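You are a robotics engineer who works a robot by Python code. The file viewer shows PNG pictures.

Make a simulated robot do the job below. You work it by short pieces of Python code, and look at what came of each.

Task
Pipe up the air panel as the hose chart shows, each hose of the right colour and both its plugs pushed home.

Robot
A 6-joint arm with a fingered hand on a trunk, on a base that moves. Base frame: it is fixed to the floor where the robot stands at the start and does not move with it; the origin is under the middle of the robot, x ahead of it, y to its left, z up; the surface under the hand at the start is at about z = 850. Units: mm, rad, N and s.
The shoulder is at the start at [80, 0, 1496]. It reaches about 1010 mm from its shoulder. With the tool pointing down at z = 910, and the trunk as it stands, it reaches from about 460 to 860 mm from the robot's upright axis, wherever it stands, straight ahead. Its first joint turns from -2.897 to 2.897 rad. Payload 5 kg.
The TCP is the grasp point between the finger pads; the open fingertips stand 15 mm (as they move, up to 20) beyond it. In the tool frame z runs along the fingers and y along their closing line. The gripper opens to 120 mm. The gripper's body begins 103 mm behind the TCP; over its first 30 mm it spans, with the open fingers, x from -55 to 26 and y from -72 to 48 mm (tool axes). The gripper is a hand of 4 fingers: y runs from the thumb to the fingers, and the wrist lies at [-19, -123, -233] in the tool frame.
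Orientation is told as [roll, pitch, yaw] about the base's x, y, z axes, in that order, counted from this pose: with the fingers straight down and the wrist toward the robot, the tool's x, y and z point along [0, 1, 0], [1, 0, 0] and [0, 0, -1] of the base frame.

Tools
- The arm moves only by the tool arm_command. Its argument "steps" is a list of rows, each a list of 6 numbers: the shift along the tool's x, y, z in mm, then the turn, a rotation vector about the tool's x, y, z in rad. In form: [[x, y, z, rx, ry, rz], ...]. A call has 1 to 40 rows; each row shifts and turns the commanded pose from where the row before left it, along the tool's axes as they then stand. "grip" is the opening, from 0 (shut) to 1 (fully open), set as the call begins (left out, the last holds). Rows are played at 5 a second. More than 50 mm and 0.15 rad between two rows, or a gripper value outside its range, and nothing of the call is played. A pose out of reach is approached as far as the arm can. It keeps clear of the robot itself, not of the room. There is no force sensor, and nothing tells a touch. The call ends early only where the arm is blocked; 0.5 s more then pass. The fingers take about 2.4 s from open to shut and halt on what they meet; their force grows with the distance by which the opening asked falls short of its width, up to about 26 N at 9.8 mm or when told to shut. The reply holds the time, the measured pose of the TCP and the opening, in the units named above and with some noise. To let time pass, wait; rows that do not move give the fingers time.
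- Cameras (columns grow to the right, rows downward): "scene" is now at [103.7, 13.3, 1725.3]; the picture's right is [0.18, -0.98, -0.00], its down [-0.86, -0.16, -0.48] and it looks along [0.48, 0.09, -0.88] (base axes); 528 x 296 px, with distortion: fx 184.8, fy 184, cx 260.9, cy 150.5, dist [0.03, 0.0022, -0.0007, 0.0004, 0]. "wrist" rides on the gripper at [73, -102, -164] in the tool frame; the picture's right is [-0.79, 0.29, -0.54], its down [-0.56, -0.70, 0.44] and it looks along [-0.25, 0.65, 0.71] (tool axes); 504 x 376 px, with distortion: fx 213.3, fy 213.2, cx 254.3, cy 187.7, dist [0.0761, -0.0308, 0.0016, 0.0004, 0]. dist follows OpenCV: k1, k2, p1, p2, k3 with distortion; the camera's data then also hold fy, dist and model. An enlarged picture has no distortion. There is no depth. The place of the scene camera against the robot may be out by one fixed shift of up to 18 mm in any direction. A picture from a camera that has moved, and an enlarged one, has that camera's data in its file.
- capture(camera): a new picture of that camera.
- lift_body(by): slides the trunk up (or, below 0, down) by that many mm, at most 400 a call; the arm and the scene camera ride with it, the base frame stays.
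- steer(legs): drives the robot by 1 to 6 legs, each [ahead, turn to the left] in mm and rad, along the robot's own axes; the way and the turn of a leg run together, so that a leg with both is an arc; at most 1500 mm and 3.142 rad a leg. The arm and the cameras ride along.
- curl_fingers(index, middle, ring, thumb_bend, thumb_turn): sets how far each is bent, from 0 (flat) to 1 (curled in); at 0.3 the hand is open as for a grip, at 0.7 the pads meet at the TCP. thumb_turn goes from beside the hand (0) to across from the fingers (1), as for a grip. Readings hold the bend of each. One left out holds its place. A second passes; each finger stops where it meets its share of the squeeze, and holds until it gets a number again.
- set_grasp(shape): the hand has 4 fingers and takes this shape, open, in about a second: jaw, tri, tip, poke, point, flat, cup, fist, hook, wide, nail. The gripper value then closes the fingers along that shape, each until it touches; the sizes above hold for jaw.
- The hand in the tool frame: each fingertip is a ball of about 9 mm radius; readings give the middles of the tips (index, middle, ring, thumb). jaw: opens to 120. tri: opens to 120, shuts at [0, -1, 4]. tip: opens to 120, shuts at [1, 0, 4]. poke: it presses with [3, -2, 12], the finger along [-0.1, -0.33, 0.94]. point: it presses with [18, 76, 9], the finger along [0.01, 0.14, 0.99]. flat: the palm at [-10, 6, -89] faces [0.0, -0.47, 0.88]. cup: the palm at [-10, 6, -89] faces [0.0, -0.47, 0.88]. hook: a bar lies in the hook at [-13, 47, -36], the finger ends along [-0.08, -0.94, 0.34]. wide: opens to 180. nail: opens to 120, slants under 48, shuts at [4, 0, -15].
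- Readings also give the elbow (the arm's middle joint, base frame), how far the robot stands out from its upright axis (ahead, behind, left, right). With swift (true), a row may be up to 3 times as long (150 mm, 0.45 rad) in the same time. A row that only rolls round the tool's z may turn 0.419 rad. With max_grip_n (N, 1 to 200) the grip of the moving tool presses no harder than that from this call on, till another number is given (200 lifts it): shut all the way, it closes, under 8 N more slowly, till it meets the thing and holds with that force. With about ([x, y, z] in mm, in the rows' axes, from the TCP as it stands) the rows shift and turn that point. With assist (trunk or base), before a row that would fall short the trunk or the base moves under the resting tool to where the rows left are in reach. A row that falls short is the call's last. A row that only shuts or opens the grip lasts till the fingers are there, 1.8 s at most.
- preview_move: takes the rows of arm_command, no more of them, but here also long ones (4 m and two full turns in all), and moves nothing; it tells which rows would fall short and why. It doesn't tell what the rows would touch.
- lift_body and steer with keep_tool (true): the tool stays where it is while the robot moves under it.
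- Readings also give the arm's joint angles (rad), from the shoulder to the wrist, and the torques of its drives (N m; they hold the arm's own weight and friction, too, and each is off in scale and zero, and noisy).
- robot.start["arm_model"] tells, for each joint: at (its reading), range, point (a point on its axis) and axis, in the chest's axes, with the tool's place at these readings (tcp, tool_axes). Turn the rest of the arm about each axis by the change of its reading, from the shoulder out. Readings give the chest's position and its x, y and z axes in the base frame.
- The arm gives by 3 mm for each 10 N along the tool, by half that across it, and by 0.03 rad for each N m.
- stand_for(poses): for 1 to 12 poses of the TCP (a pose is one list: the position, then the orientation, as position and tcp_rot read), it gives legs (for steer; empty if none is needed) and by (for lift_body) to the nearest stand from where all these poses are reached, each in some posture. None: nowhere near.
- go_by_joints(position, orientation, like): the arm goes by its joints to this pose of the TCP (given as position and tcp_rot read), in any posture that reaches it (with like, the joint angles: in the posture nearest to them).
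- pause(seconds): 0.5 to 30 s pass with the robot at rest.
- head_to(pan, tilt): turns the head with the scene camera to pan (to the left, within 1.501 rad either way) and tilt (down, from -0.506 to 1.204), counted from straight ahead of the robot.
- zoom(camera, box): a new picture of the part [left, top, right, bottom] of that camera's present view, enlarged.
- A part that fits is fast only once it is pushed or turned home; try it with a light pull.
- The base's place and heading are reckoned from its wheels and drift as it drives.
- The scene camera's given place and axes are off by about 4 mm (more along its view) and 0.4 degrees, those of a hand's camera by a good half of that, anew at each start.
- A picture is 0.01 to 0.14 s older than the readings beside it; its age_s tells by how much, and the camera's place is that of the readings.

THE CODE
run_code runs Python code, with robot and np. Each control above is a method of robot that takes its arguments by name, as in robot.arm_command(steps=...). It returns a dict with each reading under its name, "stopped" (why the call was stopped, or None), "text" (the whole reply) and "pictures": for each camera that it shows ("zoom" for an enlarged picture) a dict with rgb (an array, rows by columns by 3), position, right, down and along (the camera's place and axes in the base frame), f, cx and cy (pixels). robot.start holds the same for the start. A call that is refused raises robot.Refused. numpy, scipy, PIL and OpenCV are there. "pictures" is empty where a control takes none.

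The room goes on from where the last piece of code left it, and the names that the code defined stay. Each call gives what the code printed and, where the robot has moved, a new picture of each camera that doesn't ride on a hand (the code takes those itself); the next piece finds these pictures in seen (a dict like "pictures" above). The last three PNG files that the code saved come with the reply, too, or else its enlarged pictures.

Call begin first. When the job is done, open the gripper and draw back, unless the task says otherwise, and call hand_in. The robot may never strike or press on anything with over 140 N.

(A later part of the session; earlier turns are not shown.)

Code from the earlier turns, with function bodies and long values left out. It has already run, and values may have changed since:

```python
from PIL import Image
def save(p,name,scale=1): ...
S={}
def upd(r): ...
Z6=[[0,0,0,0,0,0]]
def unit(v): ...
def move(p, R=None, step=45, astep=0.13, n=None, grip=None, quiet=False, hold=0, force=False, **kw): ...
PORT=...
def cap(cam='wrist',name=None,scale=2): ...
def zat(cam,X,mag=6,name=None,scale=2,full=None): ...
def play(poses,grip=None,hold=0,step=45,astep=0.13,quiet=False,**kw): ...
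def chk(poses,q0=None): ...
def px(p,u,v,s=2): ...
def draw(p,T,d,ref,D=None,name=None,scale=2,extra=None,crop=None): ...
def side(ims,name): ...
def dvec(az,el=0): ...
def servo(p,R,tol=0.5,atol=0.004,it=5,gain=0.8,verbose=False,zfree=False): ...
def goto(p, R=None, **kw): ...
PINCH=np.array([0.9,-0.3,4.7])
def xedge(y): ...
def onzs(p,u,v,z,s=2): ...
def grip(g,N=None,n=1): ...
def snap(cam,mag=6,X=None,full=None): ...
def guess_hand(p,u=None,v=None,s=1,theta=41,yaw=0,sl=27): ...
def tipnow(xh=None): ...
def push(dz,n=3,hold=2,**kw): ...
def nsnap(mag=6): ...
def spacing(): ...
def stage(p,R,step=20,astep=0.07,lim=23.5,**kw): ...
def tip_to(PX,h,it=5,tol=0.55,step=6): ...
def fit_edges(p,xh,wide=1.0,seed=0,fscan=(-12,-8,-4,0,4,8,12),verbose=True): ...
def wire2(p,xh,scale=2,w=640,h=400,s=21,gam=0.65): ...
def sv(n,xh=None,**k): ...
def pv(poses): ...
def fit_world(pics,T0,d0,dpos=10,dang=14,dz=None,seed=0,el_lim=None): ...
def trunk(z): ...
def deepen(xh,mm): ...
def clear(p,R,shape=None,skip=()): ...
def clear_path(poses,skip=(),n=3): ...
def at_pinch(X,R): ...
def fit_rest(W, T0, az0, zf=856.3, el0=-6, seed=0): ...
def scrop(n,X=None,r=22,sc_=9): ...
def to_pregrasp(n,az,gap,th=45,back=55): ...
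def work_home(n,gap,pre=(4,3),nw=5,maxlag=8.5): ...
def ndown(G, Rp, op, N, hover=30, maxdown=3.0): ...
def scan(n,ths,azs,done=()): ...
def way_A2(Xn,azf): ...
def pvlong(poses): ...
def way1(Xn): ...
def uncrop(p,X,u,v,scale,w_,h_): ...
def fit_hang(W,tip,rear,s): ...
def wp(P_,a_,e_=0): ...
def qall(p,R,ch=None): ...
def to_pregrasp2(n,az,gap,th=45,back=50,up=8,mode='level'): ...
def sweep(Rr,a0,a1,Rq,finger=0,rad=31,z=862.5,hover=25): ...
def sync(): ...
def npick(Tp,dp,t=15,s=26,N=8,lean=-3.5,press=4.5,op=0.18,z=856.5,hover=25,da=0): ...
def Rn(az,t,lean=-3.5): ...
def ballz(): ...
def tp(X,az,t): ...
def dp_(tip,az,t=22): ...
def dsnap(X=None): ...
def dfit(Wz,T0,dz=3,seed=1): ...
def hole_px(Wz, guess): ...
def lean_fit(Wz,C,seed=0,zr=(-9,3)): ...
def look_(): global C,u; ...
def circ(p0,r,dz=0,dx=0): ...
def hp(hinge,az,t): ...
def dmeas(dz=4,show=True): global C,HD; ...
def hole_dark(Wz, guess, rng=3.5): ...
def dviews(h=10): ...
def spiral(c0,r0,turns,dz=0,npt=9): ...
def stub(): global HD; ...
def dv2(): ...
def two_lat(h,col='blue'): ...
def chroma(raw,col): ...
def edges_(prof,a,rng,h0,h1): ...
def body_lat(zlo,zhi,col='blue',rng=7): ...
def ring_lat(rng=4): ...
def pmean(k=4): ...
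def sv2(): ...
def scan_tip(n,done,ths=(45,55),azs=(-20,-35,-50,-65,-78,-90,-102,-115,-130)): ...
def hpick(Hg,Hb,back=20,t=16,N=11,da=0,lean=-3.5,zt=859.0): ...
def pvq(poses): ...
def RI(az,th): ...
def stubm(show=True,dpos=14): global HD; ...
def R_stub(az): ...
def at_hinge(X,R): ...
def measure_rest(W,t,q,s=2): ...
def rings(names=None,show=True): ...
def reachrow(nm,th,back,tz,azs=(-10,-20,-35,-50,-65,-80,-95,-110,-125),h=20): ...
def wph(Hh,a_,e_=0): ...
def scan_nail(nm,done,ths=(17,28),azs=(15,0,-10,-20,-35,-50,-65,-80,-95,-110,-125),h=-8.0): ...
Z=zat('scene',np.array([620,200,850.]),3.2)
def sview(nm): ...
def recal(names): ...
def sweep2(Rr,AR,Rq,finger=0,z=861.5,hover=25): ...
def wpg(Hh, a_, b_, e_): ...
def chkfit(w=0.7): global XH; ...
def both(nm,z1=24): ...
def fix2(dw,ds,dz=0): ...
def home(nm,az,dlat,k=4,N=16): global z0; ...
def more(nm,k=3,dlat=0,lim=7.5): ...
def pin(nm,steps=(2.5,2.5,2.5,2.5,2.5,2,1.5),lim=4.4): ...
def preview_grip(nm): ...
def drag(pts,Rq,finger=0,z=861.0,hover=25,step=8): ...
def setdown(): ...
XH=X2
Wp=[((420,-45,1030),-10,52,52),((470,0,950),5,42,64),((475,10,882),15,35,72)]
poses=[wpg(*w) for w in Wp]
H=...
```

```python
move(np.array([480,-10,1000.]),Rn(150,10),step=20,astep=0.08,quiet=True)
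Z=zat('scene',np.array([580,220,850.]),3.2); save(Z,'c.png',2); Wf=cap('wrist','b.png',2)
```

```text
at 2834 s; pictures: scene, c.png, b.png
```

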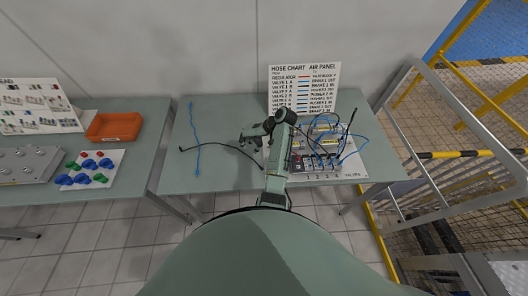

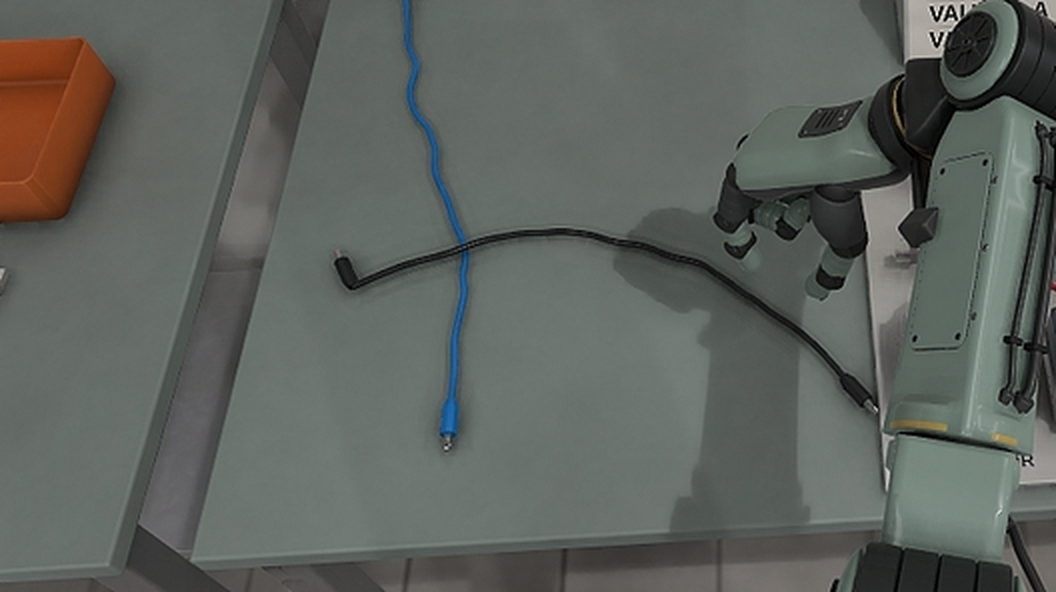

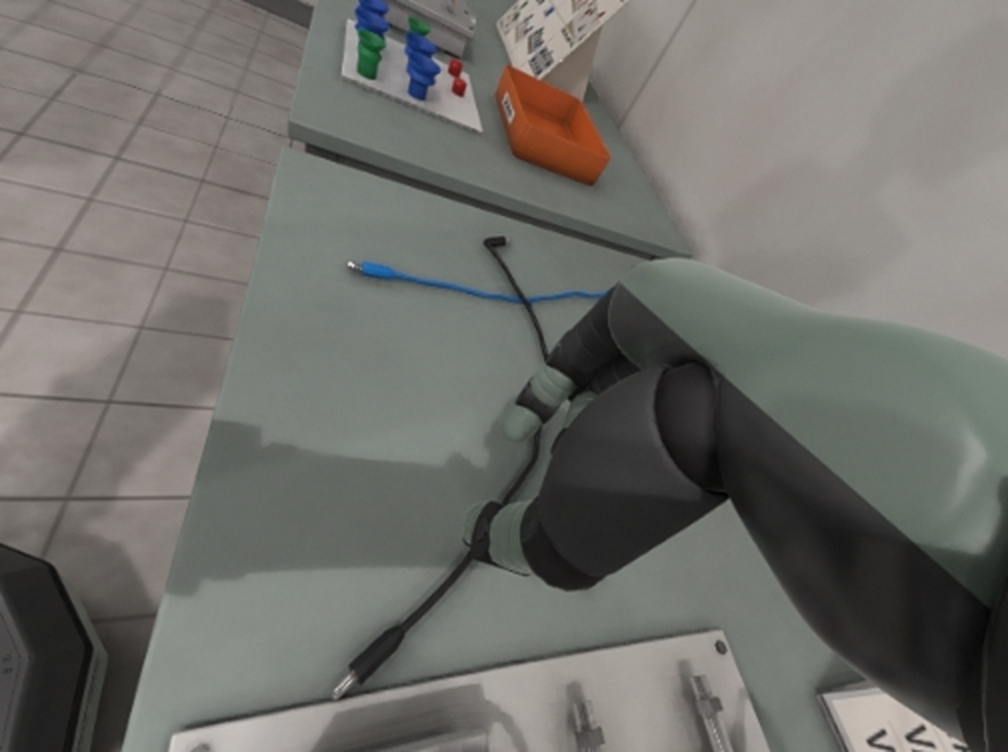

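```python
Hg=onzs(Z,356,287,854); Hb=onzs(Z,410,263,854); a_=np.degrees(np.arctan2(*(Hg-Hb)[1::-1])); print(Hg,Hb,a_)
q_=(Hg+unit(Hb-Hg)*75+[0,0,85],Rn(a_,12)); print(chk([q_]))
play([q_],step=35,astep=0.12,hold=1,quiet=True); upd(robot.set_grasp(shape='nail')); grip(0.13,11,0)
W=snap('wrist',2.5,Hg+unit(Hb-Hg)*20); save(W,'a.png',2)
```

```text
[606.461 367.093 854.   ] [626.714 321.242 854.   ] 113.83149709587315
(np.float64(0.3102884365843468), array([-0.284,  0.635,  0.   ,  0.93 ,  0.306, -0.888, -0.151]))
grip 0.13 w 17.1 [4.1, 17.1, -14.5] [3.2, -18.6, -16.8]
at 2840 s; pictures: scene, a.png
```

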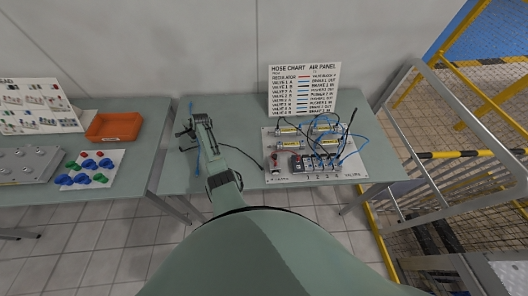

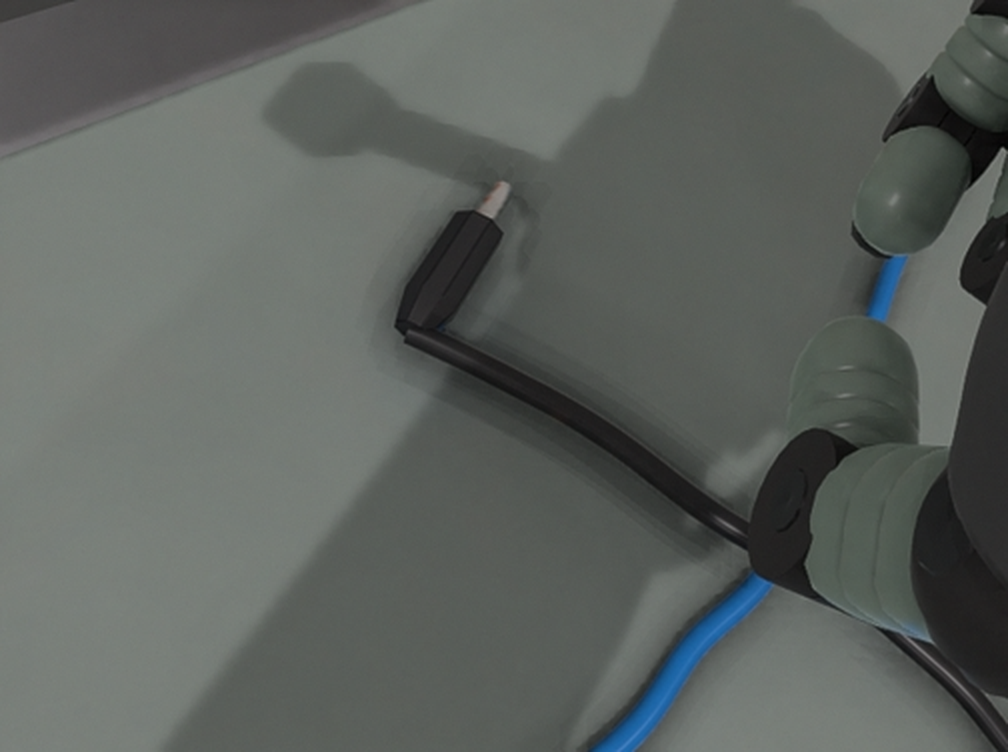

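```python
Hg=onzs(W,407,334,855.5); Hb=onzs(W,620,445,856); print(Hg,Hb)
trunk(1450); sync(); S['Rc']=S['R'].copy()
azh,ims=hpick(Hg,Hb,back=42,t=10,N=11); side(ims,'a.png')
```

```text
[606.051 370.133 855.5  ] [625.897 317.773 856.   ]
trunk [-126.3, 1.7, 1450.8] tool off [0.035 2.312 1.7  ] None
pinch [620.9 330.9 855.5] az 111
grip 0.13 w 17.1 [4.1, 18.0, -15.3] [3.2, -18.6, -16.8]
servo left [ 0.333  0.044 -0.264] [ 0.001 -0.001 -0.002] its 1
down [1.867 2.356 2.664] lag 2.9 (free -0.6) tips z [862.294 860.499]
grip 0 w 1.0 [5.9, 7.8, -14.2] [3.7, -10.8, -17.1]
spacing 19.0
lifted, spacing 20.4
at 2855 s; pictures: scene, a.png
```

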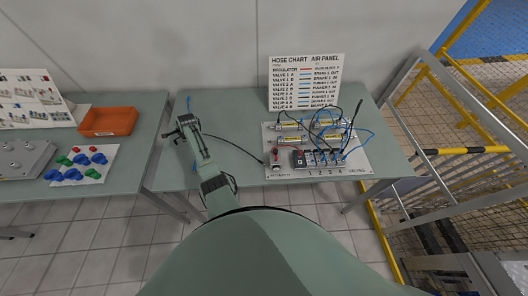

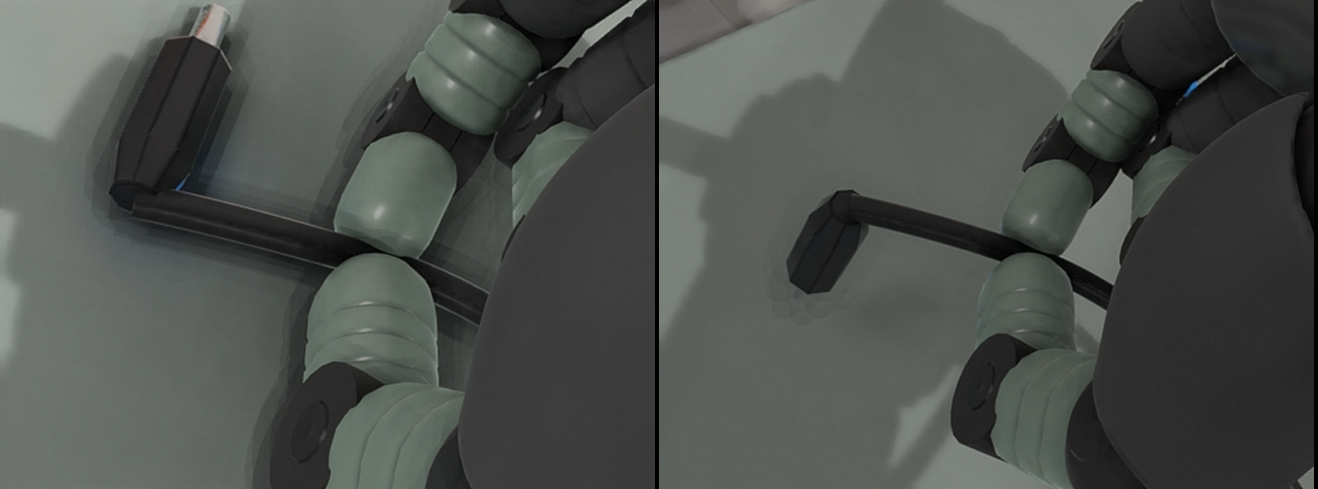

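```python
Wq=[((585,300,985),122,6),((480,235,985),148,6),((420,200,945),168,8)]
poses=[at_pinch(X,Rn(a,t)) for X,a,t in Wq]; print(clear_path(poses),chk(poses))
if pvlong(poses): play(poses,step=20,astep=0.08,quiet=True)
r=upd(robot.steer(legs=[[-115,0]],keep_tool=True)); print(r['robot x, y, heading'],r['stopped'],spacing()); sync(); S['Rc']=S['R'].copy()
recal(['b1in','b1out','B1','A1'])
Z=zat('scene',np.array([500,150,850.]),3.5); save(Z,'b.png',2)
```

```text
(70.3, 'table', 4) (np.float64(0.28702687178399144), array([-0.097,  0.309,  0.   ,  1.597,  0.717, -1.72 , -1.019]))
4 ok
[-237.5, -1.2, 0.012] None 19.633135256499404
{'b1in': [-0.3, 0.0], 'b1out': [0.9, -0.4], 'B1': [0.7, -0.7], 'A1': [0.5, -0.9]}
drift [ 0.453 -0.151]
at 2862 s; pictures: scene, a.png, b.png
```

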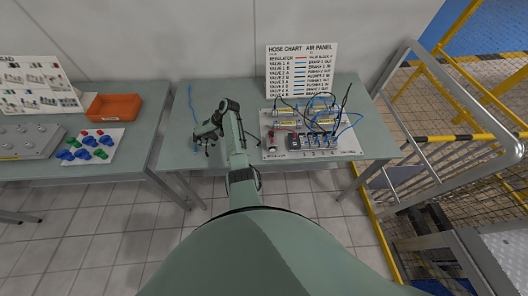

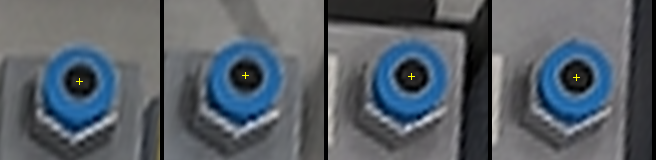

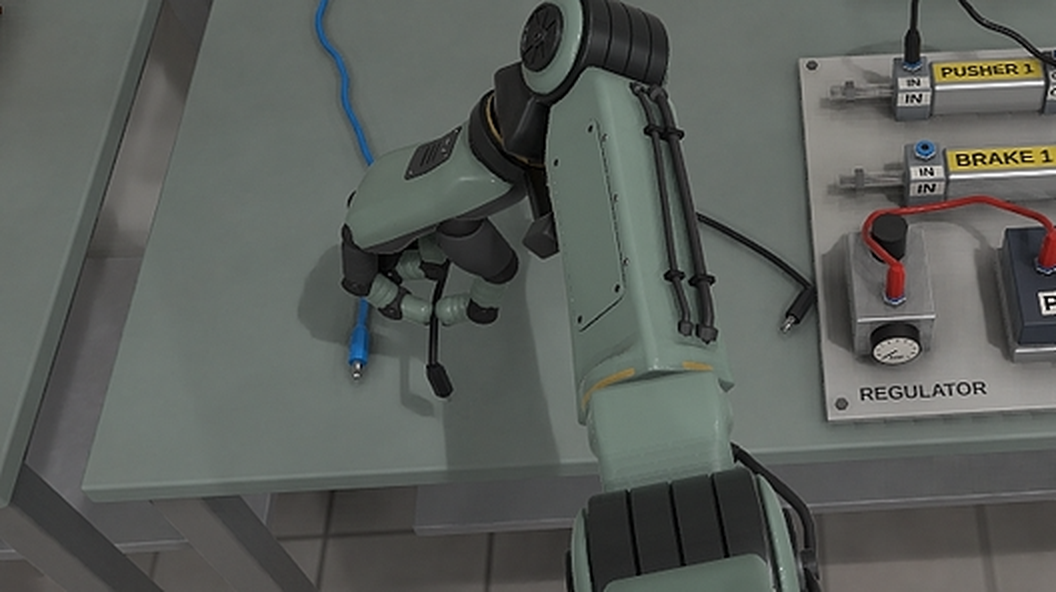

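```python
def hang(y,a=172):
    xe=xedge(y)+7.5
    poses=[at_pinch((xe+9,y,925),Rn(a,8)),at_pinch((xe+9,y,874),Rn(a,6))]; print(clear_path(poses),chk(poses)[0])
    if not pv(poses): raise RuntimeError('reach')
    play(poses,step=10,astep=0.06,hold=2,quiet=True); setdown(); move(S['pc']+[10,0,50],step=15,hold=4,quiet=True)
    W=snap('wrist',3,np.array([xe-28,y,835.])); save(W,'a.png',1.6); return W
W=hang(192)
```

```text
(11.2, 'table', 4) 0.34187773629500984
[860.9 860.6]
grip 0.16 w 19.9 [4.3, 18.6, -14.3] [2.2, -20.2, -17.2]
at 2872 s; pictures: scene, a.png
```

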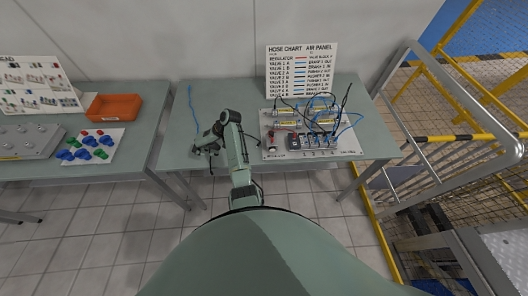

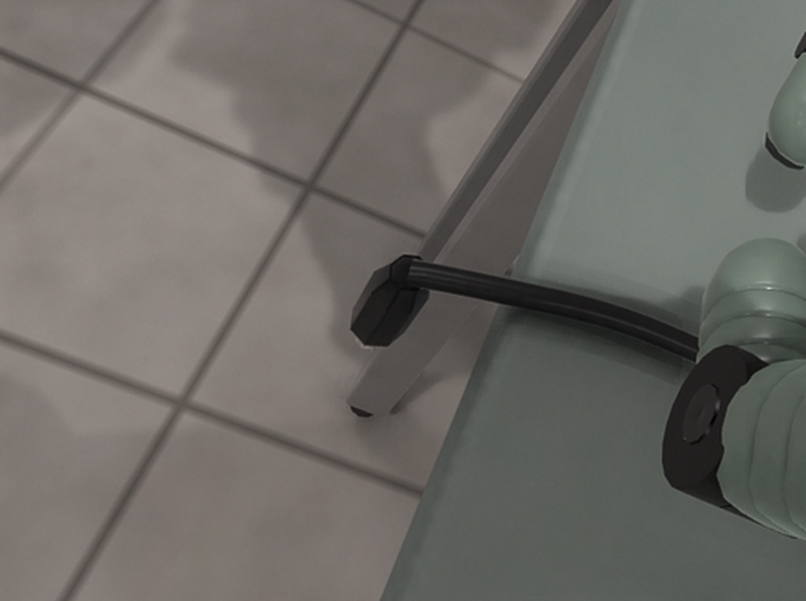

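```python
def hanggrip(W,uv,az=-8,th=46,deep=1.3):
    global XH
    Hh=onzs(W,*uv,848.5,1.6); print(Hh); Rg=RI(az,th); G=Hh+[0,0,-17]; h=dvec(np.radians(az)); Pg=G-Rg@PINCH
    poses=[(S['pc']+[-30,0,15],S['Rc']),(Pg-h*30+[0,0,70],Rg),(Pg-h*35+[0,0,6],Rg)]
    print(clear_path(poses),chk(poses+[(Pg,Rg)])[0],clear(Pg,Rg,shape='tip')[0])
    if not pvlong(poses+[(Pg,Rg)]): raise RuntimeError('reach')
    play(poses[:2],step=25,astep=0.11,quiet=True); upd(robot.set_grasp(shape='tip')); grip(0.24,15,1); play(poses[2:],step=15,hold=1,quiet=True)
    goto(Pg-h*14,Rg,step=8,hold=2,quiet=True); servo(Pg-h*7,Rg,tol=1.0,atol=.015,it=2)
    Wz=snap('wrist',5,G); Tp,dp,ims=fit_world([Wz],Hh-[0,0,46],dvec(0,np.radians(-89.0)),dpos=7,dz=6,dang=179,el_lim=3,seed=1)
    o1,d1=px(W,*uv,1.6); o2=Wz['position']; d2=unit(Tp-dp*46-o2); t=np.linalg.lstsq(np.c_[d1,-d2],o2-o1,rcond=None)[0]; Hx=o2+d2*t[1]; print(o1+d1*t[0],Hx,Tp-dp*46)
    Hx=(Hx*2+Tp-dp*46)/3; G=Hx+[0,0,-16.8]+h*deep; Pg=G-Rg@PINCH
    goto(Pg,Rg,step=4,hold=1,quiet=True); e=Pg-pmean(3); print(e)
    if np.linalg.norm(e)>0.7: move(S['pc']+e*0.8,hold=1,quiet=True)
    grip(0,15,2); print('spacing %.1f'%spacing())
    move(S['pc']+[0,0,30],step=8,hold=1,quiet=True); move(S['pc']+[15,0,50],step=10,hold=1,quiet=True); print('spacing %.1f'%spacing())
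    H=nsnap(); XH=fit_edges(H,guess_hand(H,theta=th,sl=29.2),wide=0.8); side(ims+[wire2(H,XH,1.8,560,400,gam=0.55)],'a.png'); return H
H=hanggrip(W,(406,270))
```

```text
[324.996 194.424 848.5  ]
(69.2, 'table', 1) 0.28927190202845154 (22.5, 'table', 0)
6 ok
grip 0.24 w 28.7 [1.1, 23.1, 5.5] [0.5, -24.4, 3.6]
servo left [ 2.014 -1.341  0.006] [ 0.001 -0.001 -0.004] its 1
T [329.606 196.135 800.138] az -125.2 el -89.1 score 79.9 shift []
[325.069 194.825 847.599] [325.088 194.757 847.57 ] [330.022 196.724 846.133]
[-0.464  0.593 -0.503]
grip 0 w 5.6 [2.6, 10.6, 5.4] [0.3, -13.2, 2.9]
spacing 24.0
spacing 24.0
tip [23.2 -3.1 21.9] th,yaw,roll [ 47.3  -3.8 -21.2] facing -22.6 s 27.9 off [ 2.9  0.  -2.7] k -0.1 | alt 70.4@-22.6 70.4@-22.6 70.2@-22.6 67.6@-22.4 63.0@-21.4 61.2@-18.8
at 2891 s; pictures: scene, a.png
```

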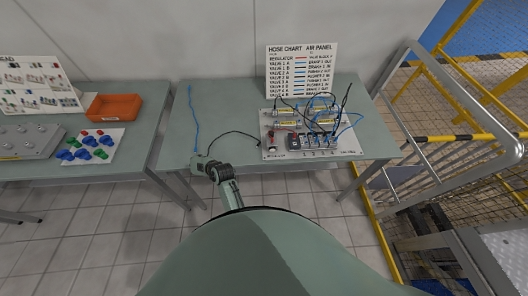

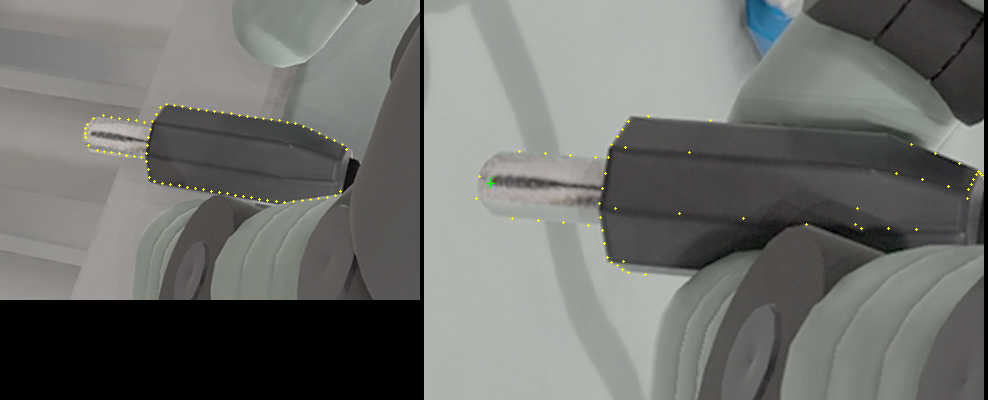

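```python
def rehang(dh,az=-8):
    global XH
    h=dvec(np.radians(az)); move(S['pc']+[-15,0,-50],step=10,hold=1,quiet=True); move(S['pc']+[0,0,-30],step=8,hold=2,quiet=True)
    grip(0.2,15,2); move(S['pc']+h*dh,step=2,hold=3,quiet=True); grip(0,15,2); print('spacing %.1f'%spacing())
    move(S['pc']+[0,0,30],step=8,hold=1,quiet=True); move(S['pc']+[15,0,50],step=10,hold=1,quiet=True); print('spacing %.1f'%spacing())
    H=nsnap(); XH=fit_edges(H,guess_hand(H,theta=46,sl=28.5),wide=0.8); side([wire2(H,XH,1.8,560,400,gam=0.55)],'a.png'); return H
H=rehang(-3.2)
```

```text
grip 0.2 w 22.7 [1.1, 21.5, 4.9] [0.0, -22.3, 4.3]
grip 0 w 0.0 [2.8, 3.9, 5.1] [0.3, -9.3, 3.1]
spacing 13.6
spacing 13.4
tip [30.9 -6.4 13.4] th,yaw,roll [29.7 -5.6 17.1] facing -6.9 s 29.0 off [ 3.  -1.5 -5.6] k -1.4 | alt 17.7@-7.2 17.6@-13.3 17.3@-7.0 16.9@-11.0 16.7@-0.9 16.5@-18.1
at 2905 s; pictures: scene, a.png
```

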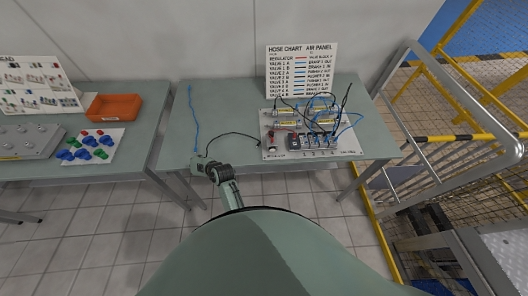

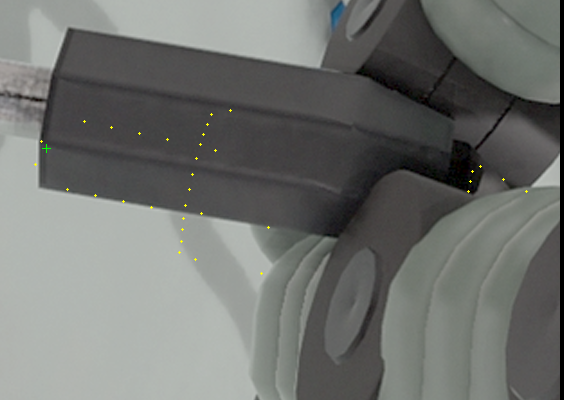

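```python
move(S['pc']+[-15,0,-50],step=10,hold=1,quiet=True); move(S['pc']+[0,0,-30],step=8,hold=2,quiet=True); grip(0.26,15,2)
h=dvec(np.radians(-8)); move(S['pc']-h*14,step=5,hold=4,quiet=True)
Wz=snap('wrist',4,S['p']+S['R']@PINCH); save(Wz,'a.png',1.6); Zs=zat('scene',S['p'],6); save(Zs,'b.png',2); print(S['p']+S['R']@PINCH)
```

```text
grip 0.26 w 30.0 [1.2, 25.1, 5.2] [0.0, -25.4, 3.6]
[310.141 197.646 831.087]
at 2913 s; pictures: scene, a.png, b.png
```

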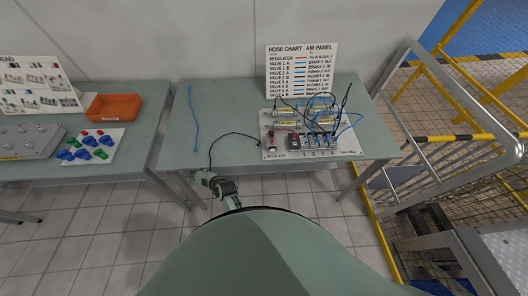

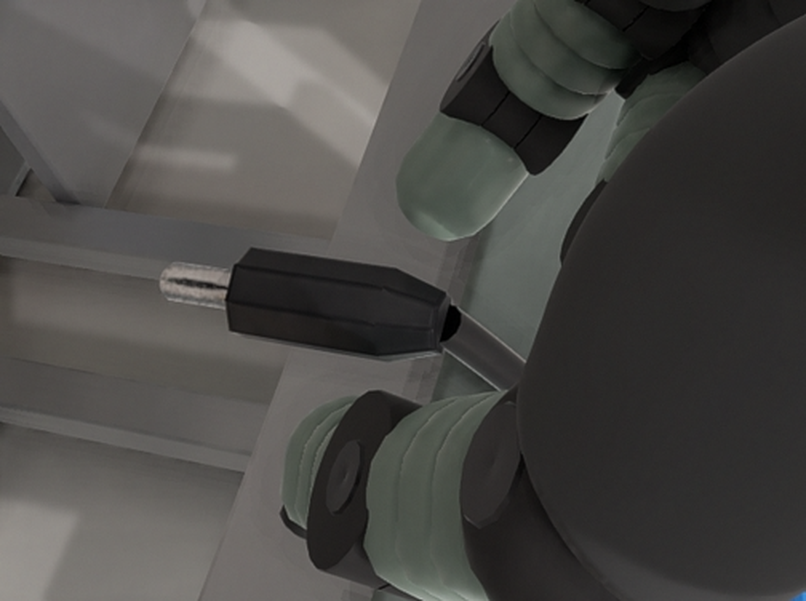

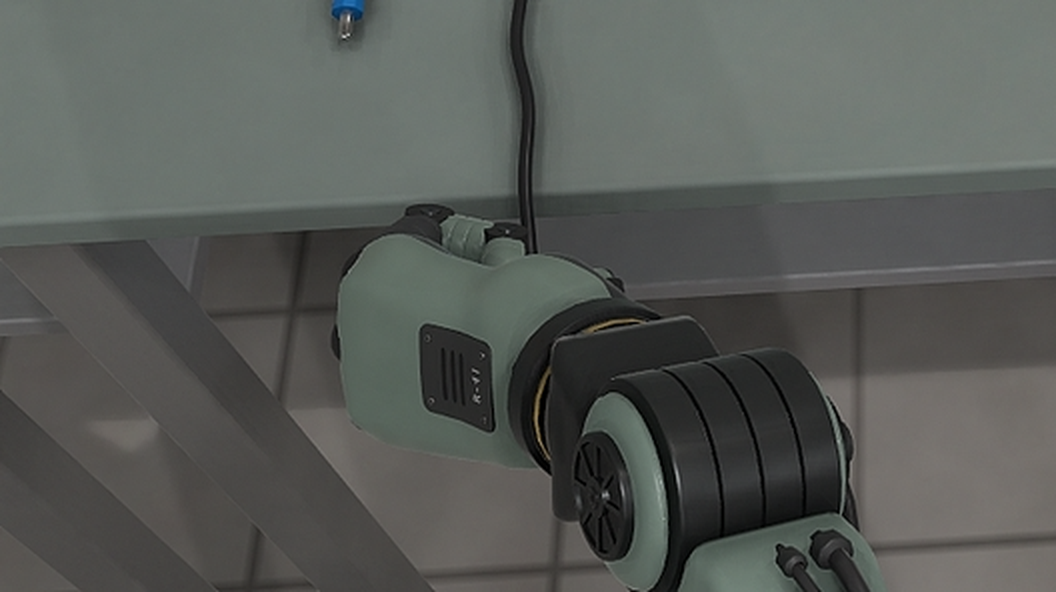

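```python
Rg=RI(-8,46); p0=S['pc'].copy(); Rc0=S['Rc'].copy(); Pn=S['p']+S['R']@PINCH
Wa=snap('wrist',4,Pn+[0,0,-12]); Tp,dp,ims=fit_world([Wa],Pn+[5,-3,-42],dvec(0,np.radians(-89.0)),dpos=16,dz=12,dang=179,el_lim=3,seed=1)
R2=RI(-8,80); P2=Tp+[-12,8,95]-R2@PINCH; poses=[(p0-h*15+[0,0,45],Rc0),(P2,R2)]; print(clear_path(poses),chk(poses)[0])
play(poses,step=15,astep=0.08,hold=3,quiet=True); Wb=snap('wrist',4,Tp+[0,0,25])
T2,d2_,ims=fit_world([Wa,Wb],Tp,dvec(0,np.radians(-89.0)),dpos=9,dz=6,dang=179,el_lim=2,seed=1); side(ims,'a.png')
```

```text
T [308.935 195.24  792.253] az -147.8 el -90.0 score 115.3 shift []
(42.4, 'table', 0) 0.4980889564370119
T [308.547 195.075 792.516] az 40.4 el -89.4 score 201.7 shift [-1.  -0.3]
at 2916 s; pictures: scene, a.png
```

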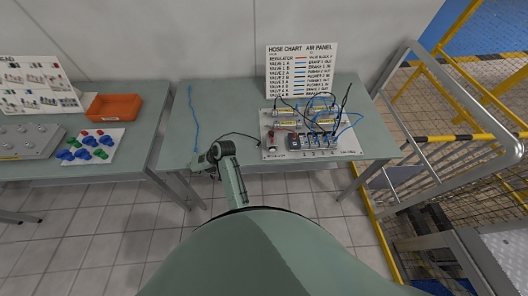

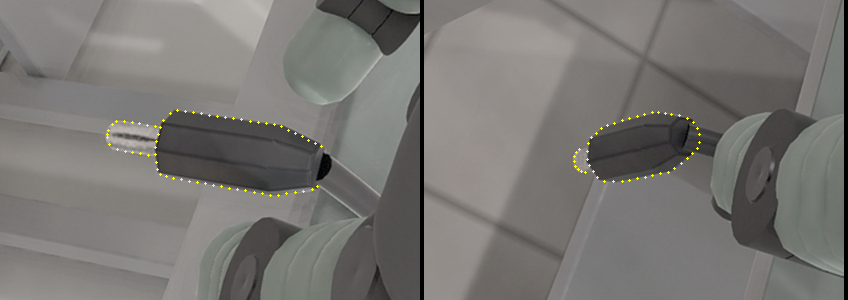

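```python
G=T2+[0,0,29]+h*0.3; Pg=G-Rg@PINCH
poses=[(Pg-h*22+[0,0,50],Rg),(Pg-h*16+[0,0,4],Rg)]; print(clear_path(poses),chk(poses+[(Pg,Rg)])[0])
if pv(poses+[(Pg,Rg)]):
    play(poses,step=15,astep=0.08,hold=1,quiet=True); grip(0.22,15,0); goto(Pg-h*6,Rg,step=5,hold=1,quiet=True); goto(Pg,Rg,step=4,hold=1,quiet=True); e=Pg-pmean(4); print(e)
    if np.linalg.norm(e)>0.7: move(S['pc']+e*0.8,hold=1,quiet=True)
    grip(0,15,2); print('spacing %.1f'%spacing())
    move(S['pc']+[0,0,35],step=8,hold=1,quiet=True); move(S['pc']+[30,0,55],step=10,hold=1,quiet=True); print('spacing %.1f'%spacing())
    H=nsnap(); XH=fit_edges(H,guess_hand(H,theta=46,sl=29),wide=0.8); side([wire2(H,XH,1.8,560,400,gam=0.55)],'a.png')
```

```text
(54.7, 'table', 0) 0.6393399461506353
grip 0.22 w 26.2 [0.7, 23.0, 4.8] [-1.1, -21.9, 3.5]
[1.794 0.494 0.197]
grip 0 w 9.0 [1.7, 13.4, 5.3] [-0.5, -12.6, 2.7]
spacing 26.2
spacing 26.2
tip [21.6 -1.9 22.2] th,yaw,roll [ 49.7  -4.8 -20.3] facing -23.7 s 27.5 off [ 3.3  0.  -2.8] k -0.9 | alt 70.7@-23.7 70.7@-23.7 70.4@-23.5 70.0@-23.1 65.1@-23.7 62.8@-29.5
at 2929 s; pictures: scene, a.png
```

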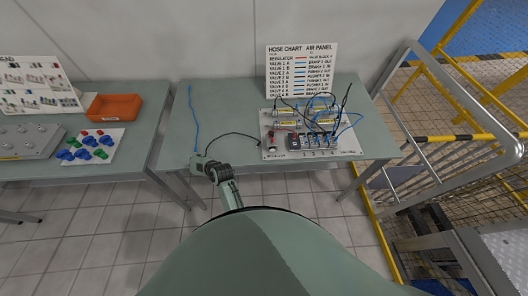

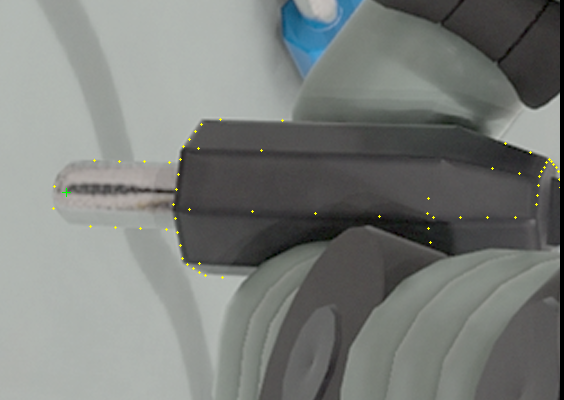

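```python
XH=deepen(XH,1.2); move(S['pc']+[25,-10,60],step=12,quiet=True); trunk(1550); sync(); S['Rc']=S['R'].copy()
Wp=[((450,130,1150),-35,0),((520,70,1300),-45,0),((570,85,1385),-45,3),((600,110,1392),-42,3),((590,85,1375),-40,0),((560,-20,1320),-25,0),((520,-140,1250),-10,0)]
poses=[wph(*w) for w in Wp]
for i in range(1,len(poses)+1): print(i,chk(poses[:i]))
pvlong(poses)
```

```text
trunk [-238.9, -1.0, 1547.3] tool off [ 0.37   1.06  -0.825] None
1 (np.float64(0.6200743592021123), array([-0.203,  0.215,  0.   ,  1.946,  0.064, -1.183, -0.952]))
2 (np.float64(0.5150338114047699), array([-0.121,  0.558,  0.   ,  1.914, -0.018, -1.492, -0.875]))
3 (np.float64(0.47635472029813664), array([-0.149,  0.775,  0.   ,  1.767, -0.064, -1.531, -0.894]))
4 (np.float64(0.47635472029813664), array([-0.165,  0.841,  0.   ,  1.64 , -0.034, -1.468, -0.912]))
5 (np.float64(0.47635472029813664), array([-0.101,  0.81 ,  0.   ,  1.674,  0.072, -1.506, -0.941]))
6 (np.float64(0.4718793825304426), array([ 0.18 ,  0.691,  0.   ,  1.718,  0.511, -1.535, -1.293]))
7 (np.float64(0.37388115433435143), array([ 0.468,  0.663,  0.   ,  1.524,  0.877, -1.633, -1.745]))
11 ok
at 2933 s; pictures: scene
```

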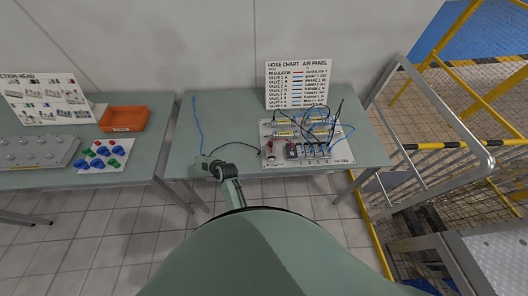

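```python
Wp=[((450,130,1150),-45,-6),((520,70,1300),-58,-12),((570,85,1385),-58,-12),((605,115,1392),-50,-12)]
poses=[wph(*w) for w in Wp]; print(chk(poses))
if pvlong(poses):
    for q_ in poses:
        play([q_],step=13,astep=0.06,hold=0,quiet=True); print('%.1f'%spacing())
        if spacing()<23: break
    upd(robot.arm_command(steps=Z6*5))
W=snap('wrist',2,np.array([600,100,856.])); Image.fromarray(draw(W,None,None,None,scale=1.8,extra=[np.array([600,100,856.])])).save('b.png')
H=nsnap(); X2=fit_edges(H,XH,wide=0.6,fscan=(-4,4)); side([wire2(H,X2,1.8,560,400,gam=0.55)],'a.png')
```

```text
(np.float64(0.33558211270700977), array([-0.152,  0.958,  0.   ,  1.489, -0.005, -1.586, -0.667]))
6 ok
26.2
25.1
25.1
25.1
tip [22.  -2.8 19.5] th,yaw,roll [ 48.8  -5.7 -22.3] facing -22.3 s 26.0 off [ 4.2 -0.1 -3.7] k -1.0 | alt 82.9@-22.3 82.9@-22.3 82.9@-22.3 74.8@-19.1 72.2@-25.2 50.0@-22.4
at 2944 s; pictures: scene, b.png, a.png
```

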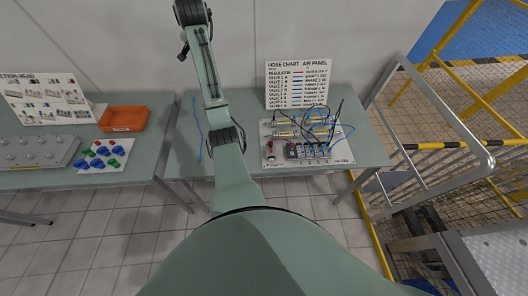

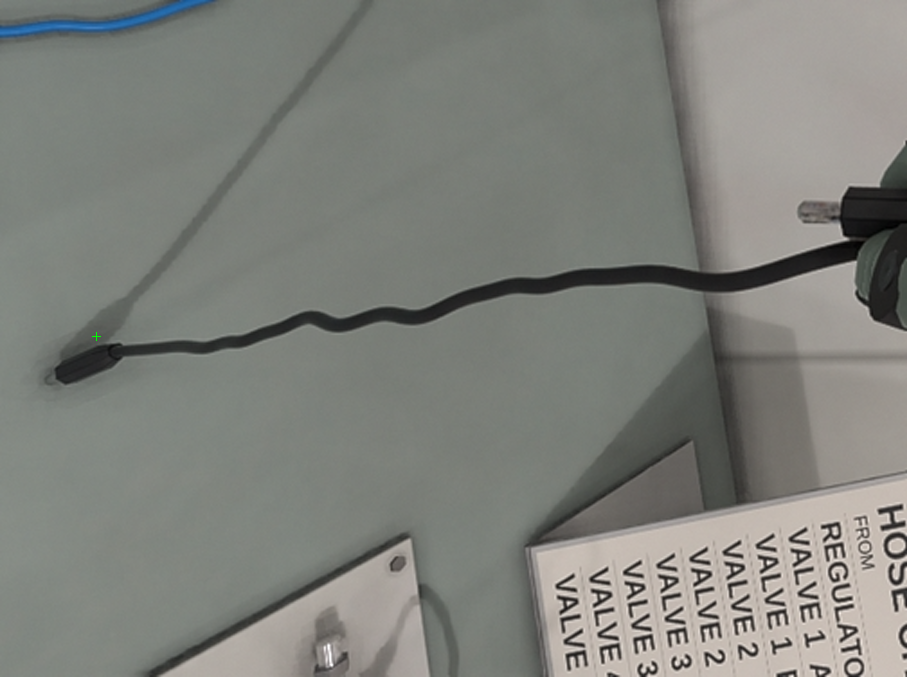

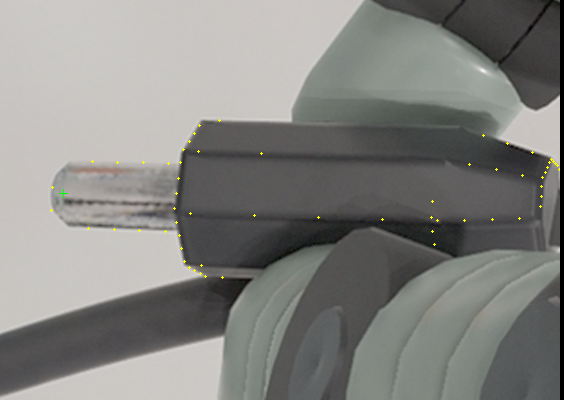

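```python
XH=deepen(X2,1.3)
play([wph((625,112,1415),-48,-12)],step=6,hold=8,quiet=True)
Wp=[((615,108,1400),-46,-12),((590,98,1384),-42,-12),((555,80,1355),-35,-10),((545,-10,1325),-22,-8),((520,-130,1260),-8,-4)]
poses=[wph(*w) for w in Wp]; print(chk(poses))
if pvlong(poses):
    for i,q_ in enumerate(poses):
        play([q_],step=6 if i<3 else 13,astep=0.06,hold=0,quiet=True); print('%.1f'%spacing())
        if spacing()<23: break
W=snap('wrist',1.6,np.array([600,50,856.])); Image.fromarray(draw(W,None,None,None,scale=1.8,extra=[np.array([600,100,856.])])).save('b.png'); save(zat('scene',np.array([560,-50,900.]),3.5),'c.png',2)
```

```text
(np.float64(0.3227108322697161), array([ 0.456,  0.704,  0.   ,  1.486,  0.892, -1.684, -1.71 ]))
6 ok
25.1
25.1
25.1
25.1
25.1
at 2957 s; pictures: scene, b.png, c.png
```

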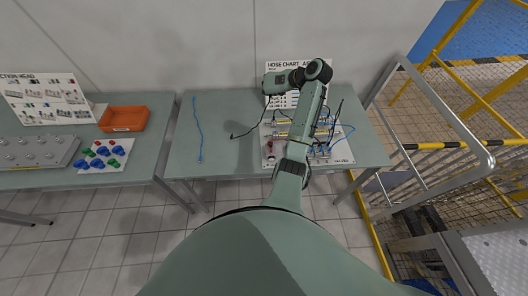

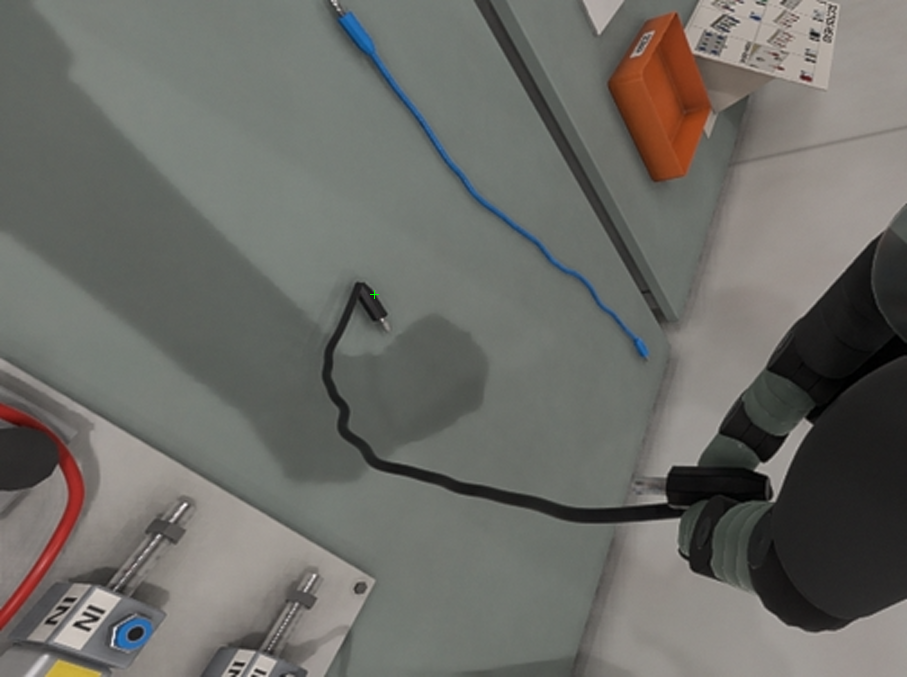

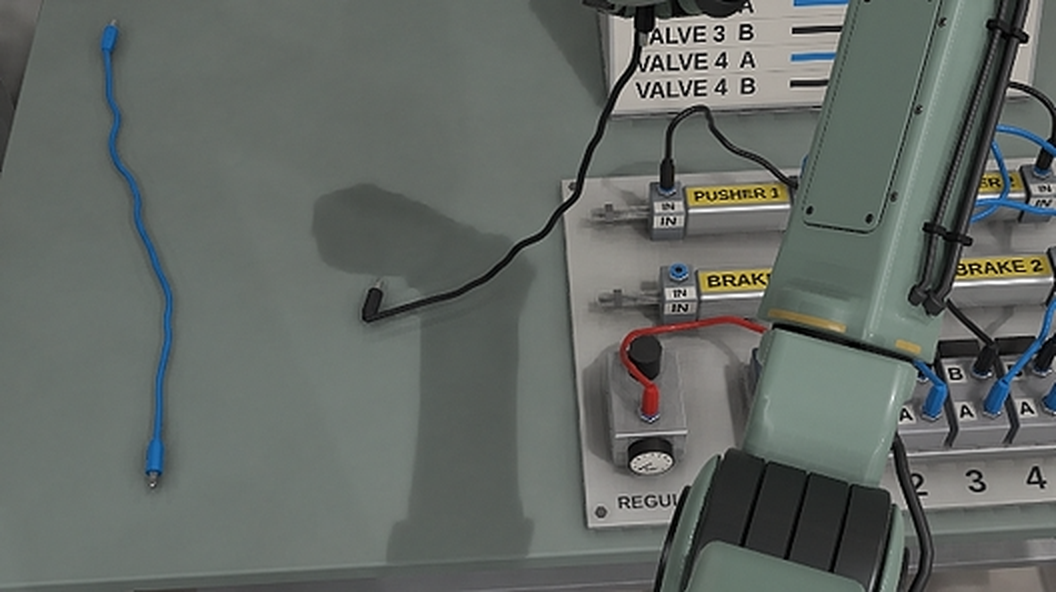

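```python
n='B1'
poses=[wph((495,-220,1190),0,0),wph((470,-275,1115),3,0)]; print(chk(poses))
if pvlong(poses):
    play(poses,step=13,astep=0.06,quiet=True); print(spacing()); trunk(1420); sync(); S['Rc']=S['R'].copy()
    for az_ in (0,-4,-8,-12): print(az_,clear(*wp(PORT[n]+[0,0,-14],az_,0),skip=(n,)))
    az=-5; poses=[wph((445,-305,1045),0,0),wp(PORT[n]+[0,0,42],az,0)]
    print(clear_path(poses),chk(poses+[wp(PORT[n]+[0,0,-20],az,0)]))
    if pvlong(poses+[wp(PORT[n]+[0,0,-20],az,0)]):
        play(poses,step=9,astep=0.06,hold=1,quiet=True); print(spacing())
H=nsnap(); X2=fit_edges(H,XH,wide=0.6,fscan=(-4,4)); side([wire2(H,X2,1.8,560,400,gam=0.55)],'a.png')
Wa=snap('wrist',2.2,PORT[n]+[0,0,35]); save(Wa,'b.png',2); Za=zat('scene',np.array([500,-150,930.]),4); save(Za,'c.png',2)
```

```text
(np.float64(0.300671326147262), array([ 0.718,  0.776,  0.   ,  0.878,  1.007, -1.684, -2.437]))
2 ok
25.10497958573159
trunk [-239.8, -0.2, 1422.1] tool off [ 2.612 -1.146 -0.423] None
0 [(2.2, 'port B2', 4), (8.5, 'port A2', 5), (8.9, 'valves', 3)]
-4 [(3.8, 'port B2', 4), (8.5, 'port A2', 5), (8.9, 'valves', 3)]
-8 [(5.6, 'port B2', 4), (8.5, 'port A2', 5), (8.9, 'valves', 3)]
-12 [(7.1, 'port P', 2), (7.5, 'port B2', 4), (8.5, 'port A2', 5)]
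(36.0, 'port B2', 3) (np.float64(0.19406991235616644), array([ 0.796,  0.689,  0.   ,  0.898,  1.002, -1.596, -2.459]))
3 ok
25.10497958573159
tip [23.5 -3.  18. ] th,yaw,roll [ 48.2  -5.9 -22.4] facing -22.1 s 26.0 off [ 5.5 -0.2 -5. ] k -1.2 | alt 71.0@-22.1 70.9@-22.2 70.0@-20.8 64.5@-24.9 47.3@-22.1 45.3@-22.1
at 2967 s; pictures: scene, a.png, b.png, c.png
```

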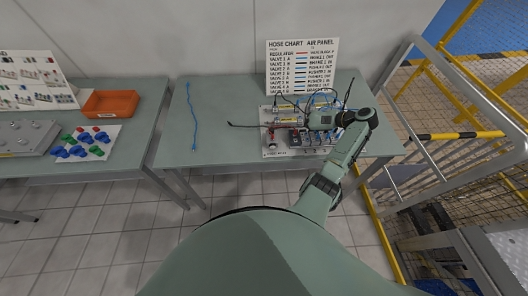

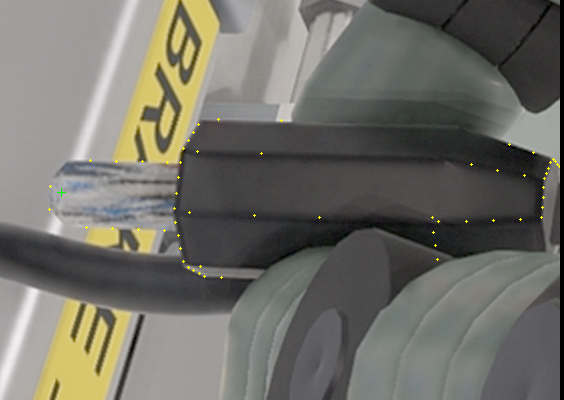

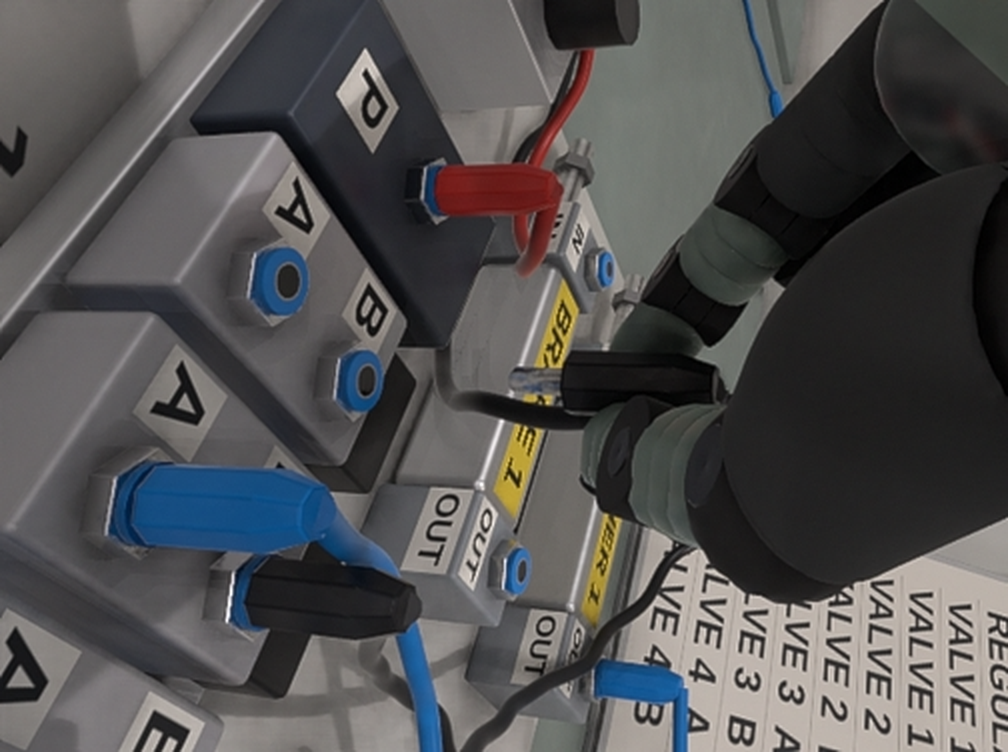

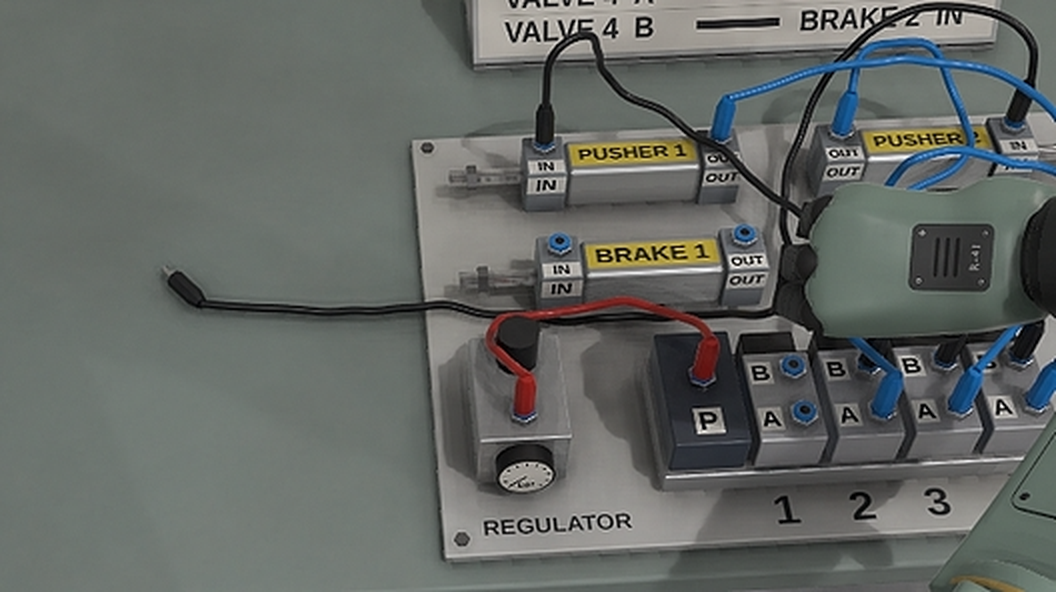

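```python
XH=deepen(X2,2.4); az=-10
p_,R_=wp(PORT[n]+[0,0,14],az,0); stage(p_+(S['pc']-S['p'])*0.8,R_,step=6,astep=0.04,hold=1,lim=22)
H=nsnap(); X2=fit_edges(H,XH,wide=0.5,fscan=(-4,4)); X2=deepen(X2,-(H['k']-1)*207); print(XH[:3],X2[:3]); XH[:3]=(XH[:3]+X2[:3])/2
PX=PORT[n]+np.array([0.3,-0.4,0]); tip_to(PX,4.0); e=PX-(pmean(4)+S['R']@XH[:3]); print(e)
if np.linalg.norm(e[:2])>0.6: move(S['pc']+np.r_[e[:2],0]*0.8,hold=2,quiet=True)
side([sv(n,XH,z1=24,ppm=13)],'a.png')
```

```text
at [ 438.5 -315.4  959. ] spacing 25.1 [2.0, 12.3, 4.7] [-0.5, -12.6, 2.7]
tip [23.9 -3.1 17.8] th,yaw,roll [ 48.7  -6.  -20.9] facing -22.1 s 26.1 off [ 6.  -0.2 -5.3] k -1.9 | alt 72.4@-22.1 71.4@-20.7 71.3@-21.8 71.2@-24.2 56.4@-22.8 51.2@-21.9
[22.945 -1.877 20.05 ] [22.919 -1.265 21.212]
tip rel [-1.089  0.077  4.323] dir [-0.004 -0.001 -1.   ] its 4
[ 1.114 -0.277 -4.123]
at 2973 s; pictures: scene, a.png
```

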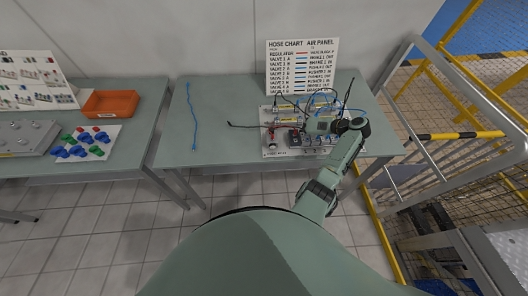

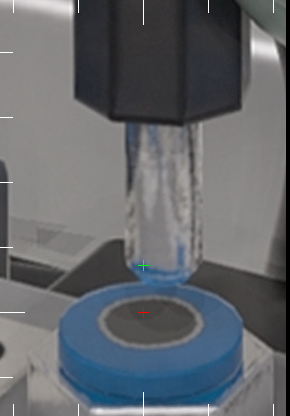

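```python
move(S['pc']-S['sv']['lat']*0.9,hold=1,quiet=True); ims=[sv(n,None,z1=22)]; l0=pmean(2)[2]-S['pc'][2]; print(l0)
for dz in (2.0,2.0,2.0):
    push(dz,n=2,hold=1); ims.append(sv(n,None,z1=22))
    if spacing()<22.5 or S['p'][2]-S['pc'][2]-l0>2.8: break
side(ims,'a.png')
```

```text
-1.0356803771112482
p [ 437.6 -313.1  947.2] lag [-1.613  1.449 -1.686] [2.0, 12.3, 4.7] [-0.5, -12.6, 2.7] tq 24.59 9.12 
p [ 437.3 -314.8  946.7] lag [-1.913 -0.251 -0.186] [2.0, 12.3, 4.7] [-0.5, -12.6, 2.7] tq 23.98 9.14 
p [ 439.4 -315.4  944.6] lag [ 0.187 -0.851 -0.286] [2.0, 12.3, 4.7] [-0.5, -12.6, 2.7] tq 24.01 9.17
at 2976 s; pictures: scene, a.png
```

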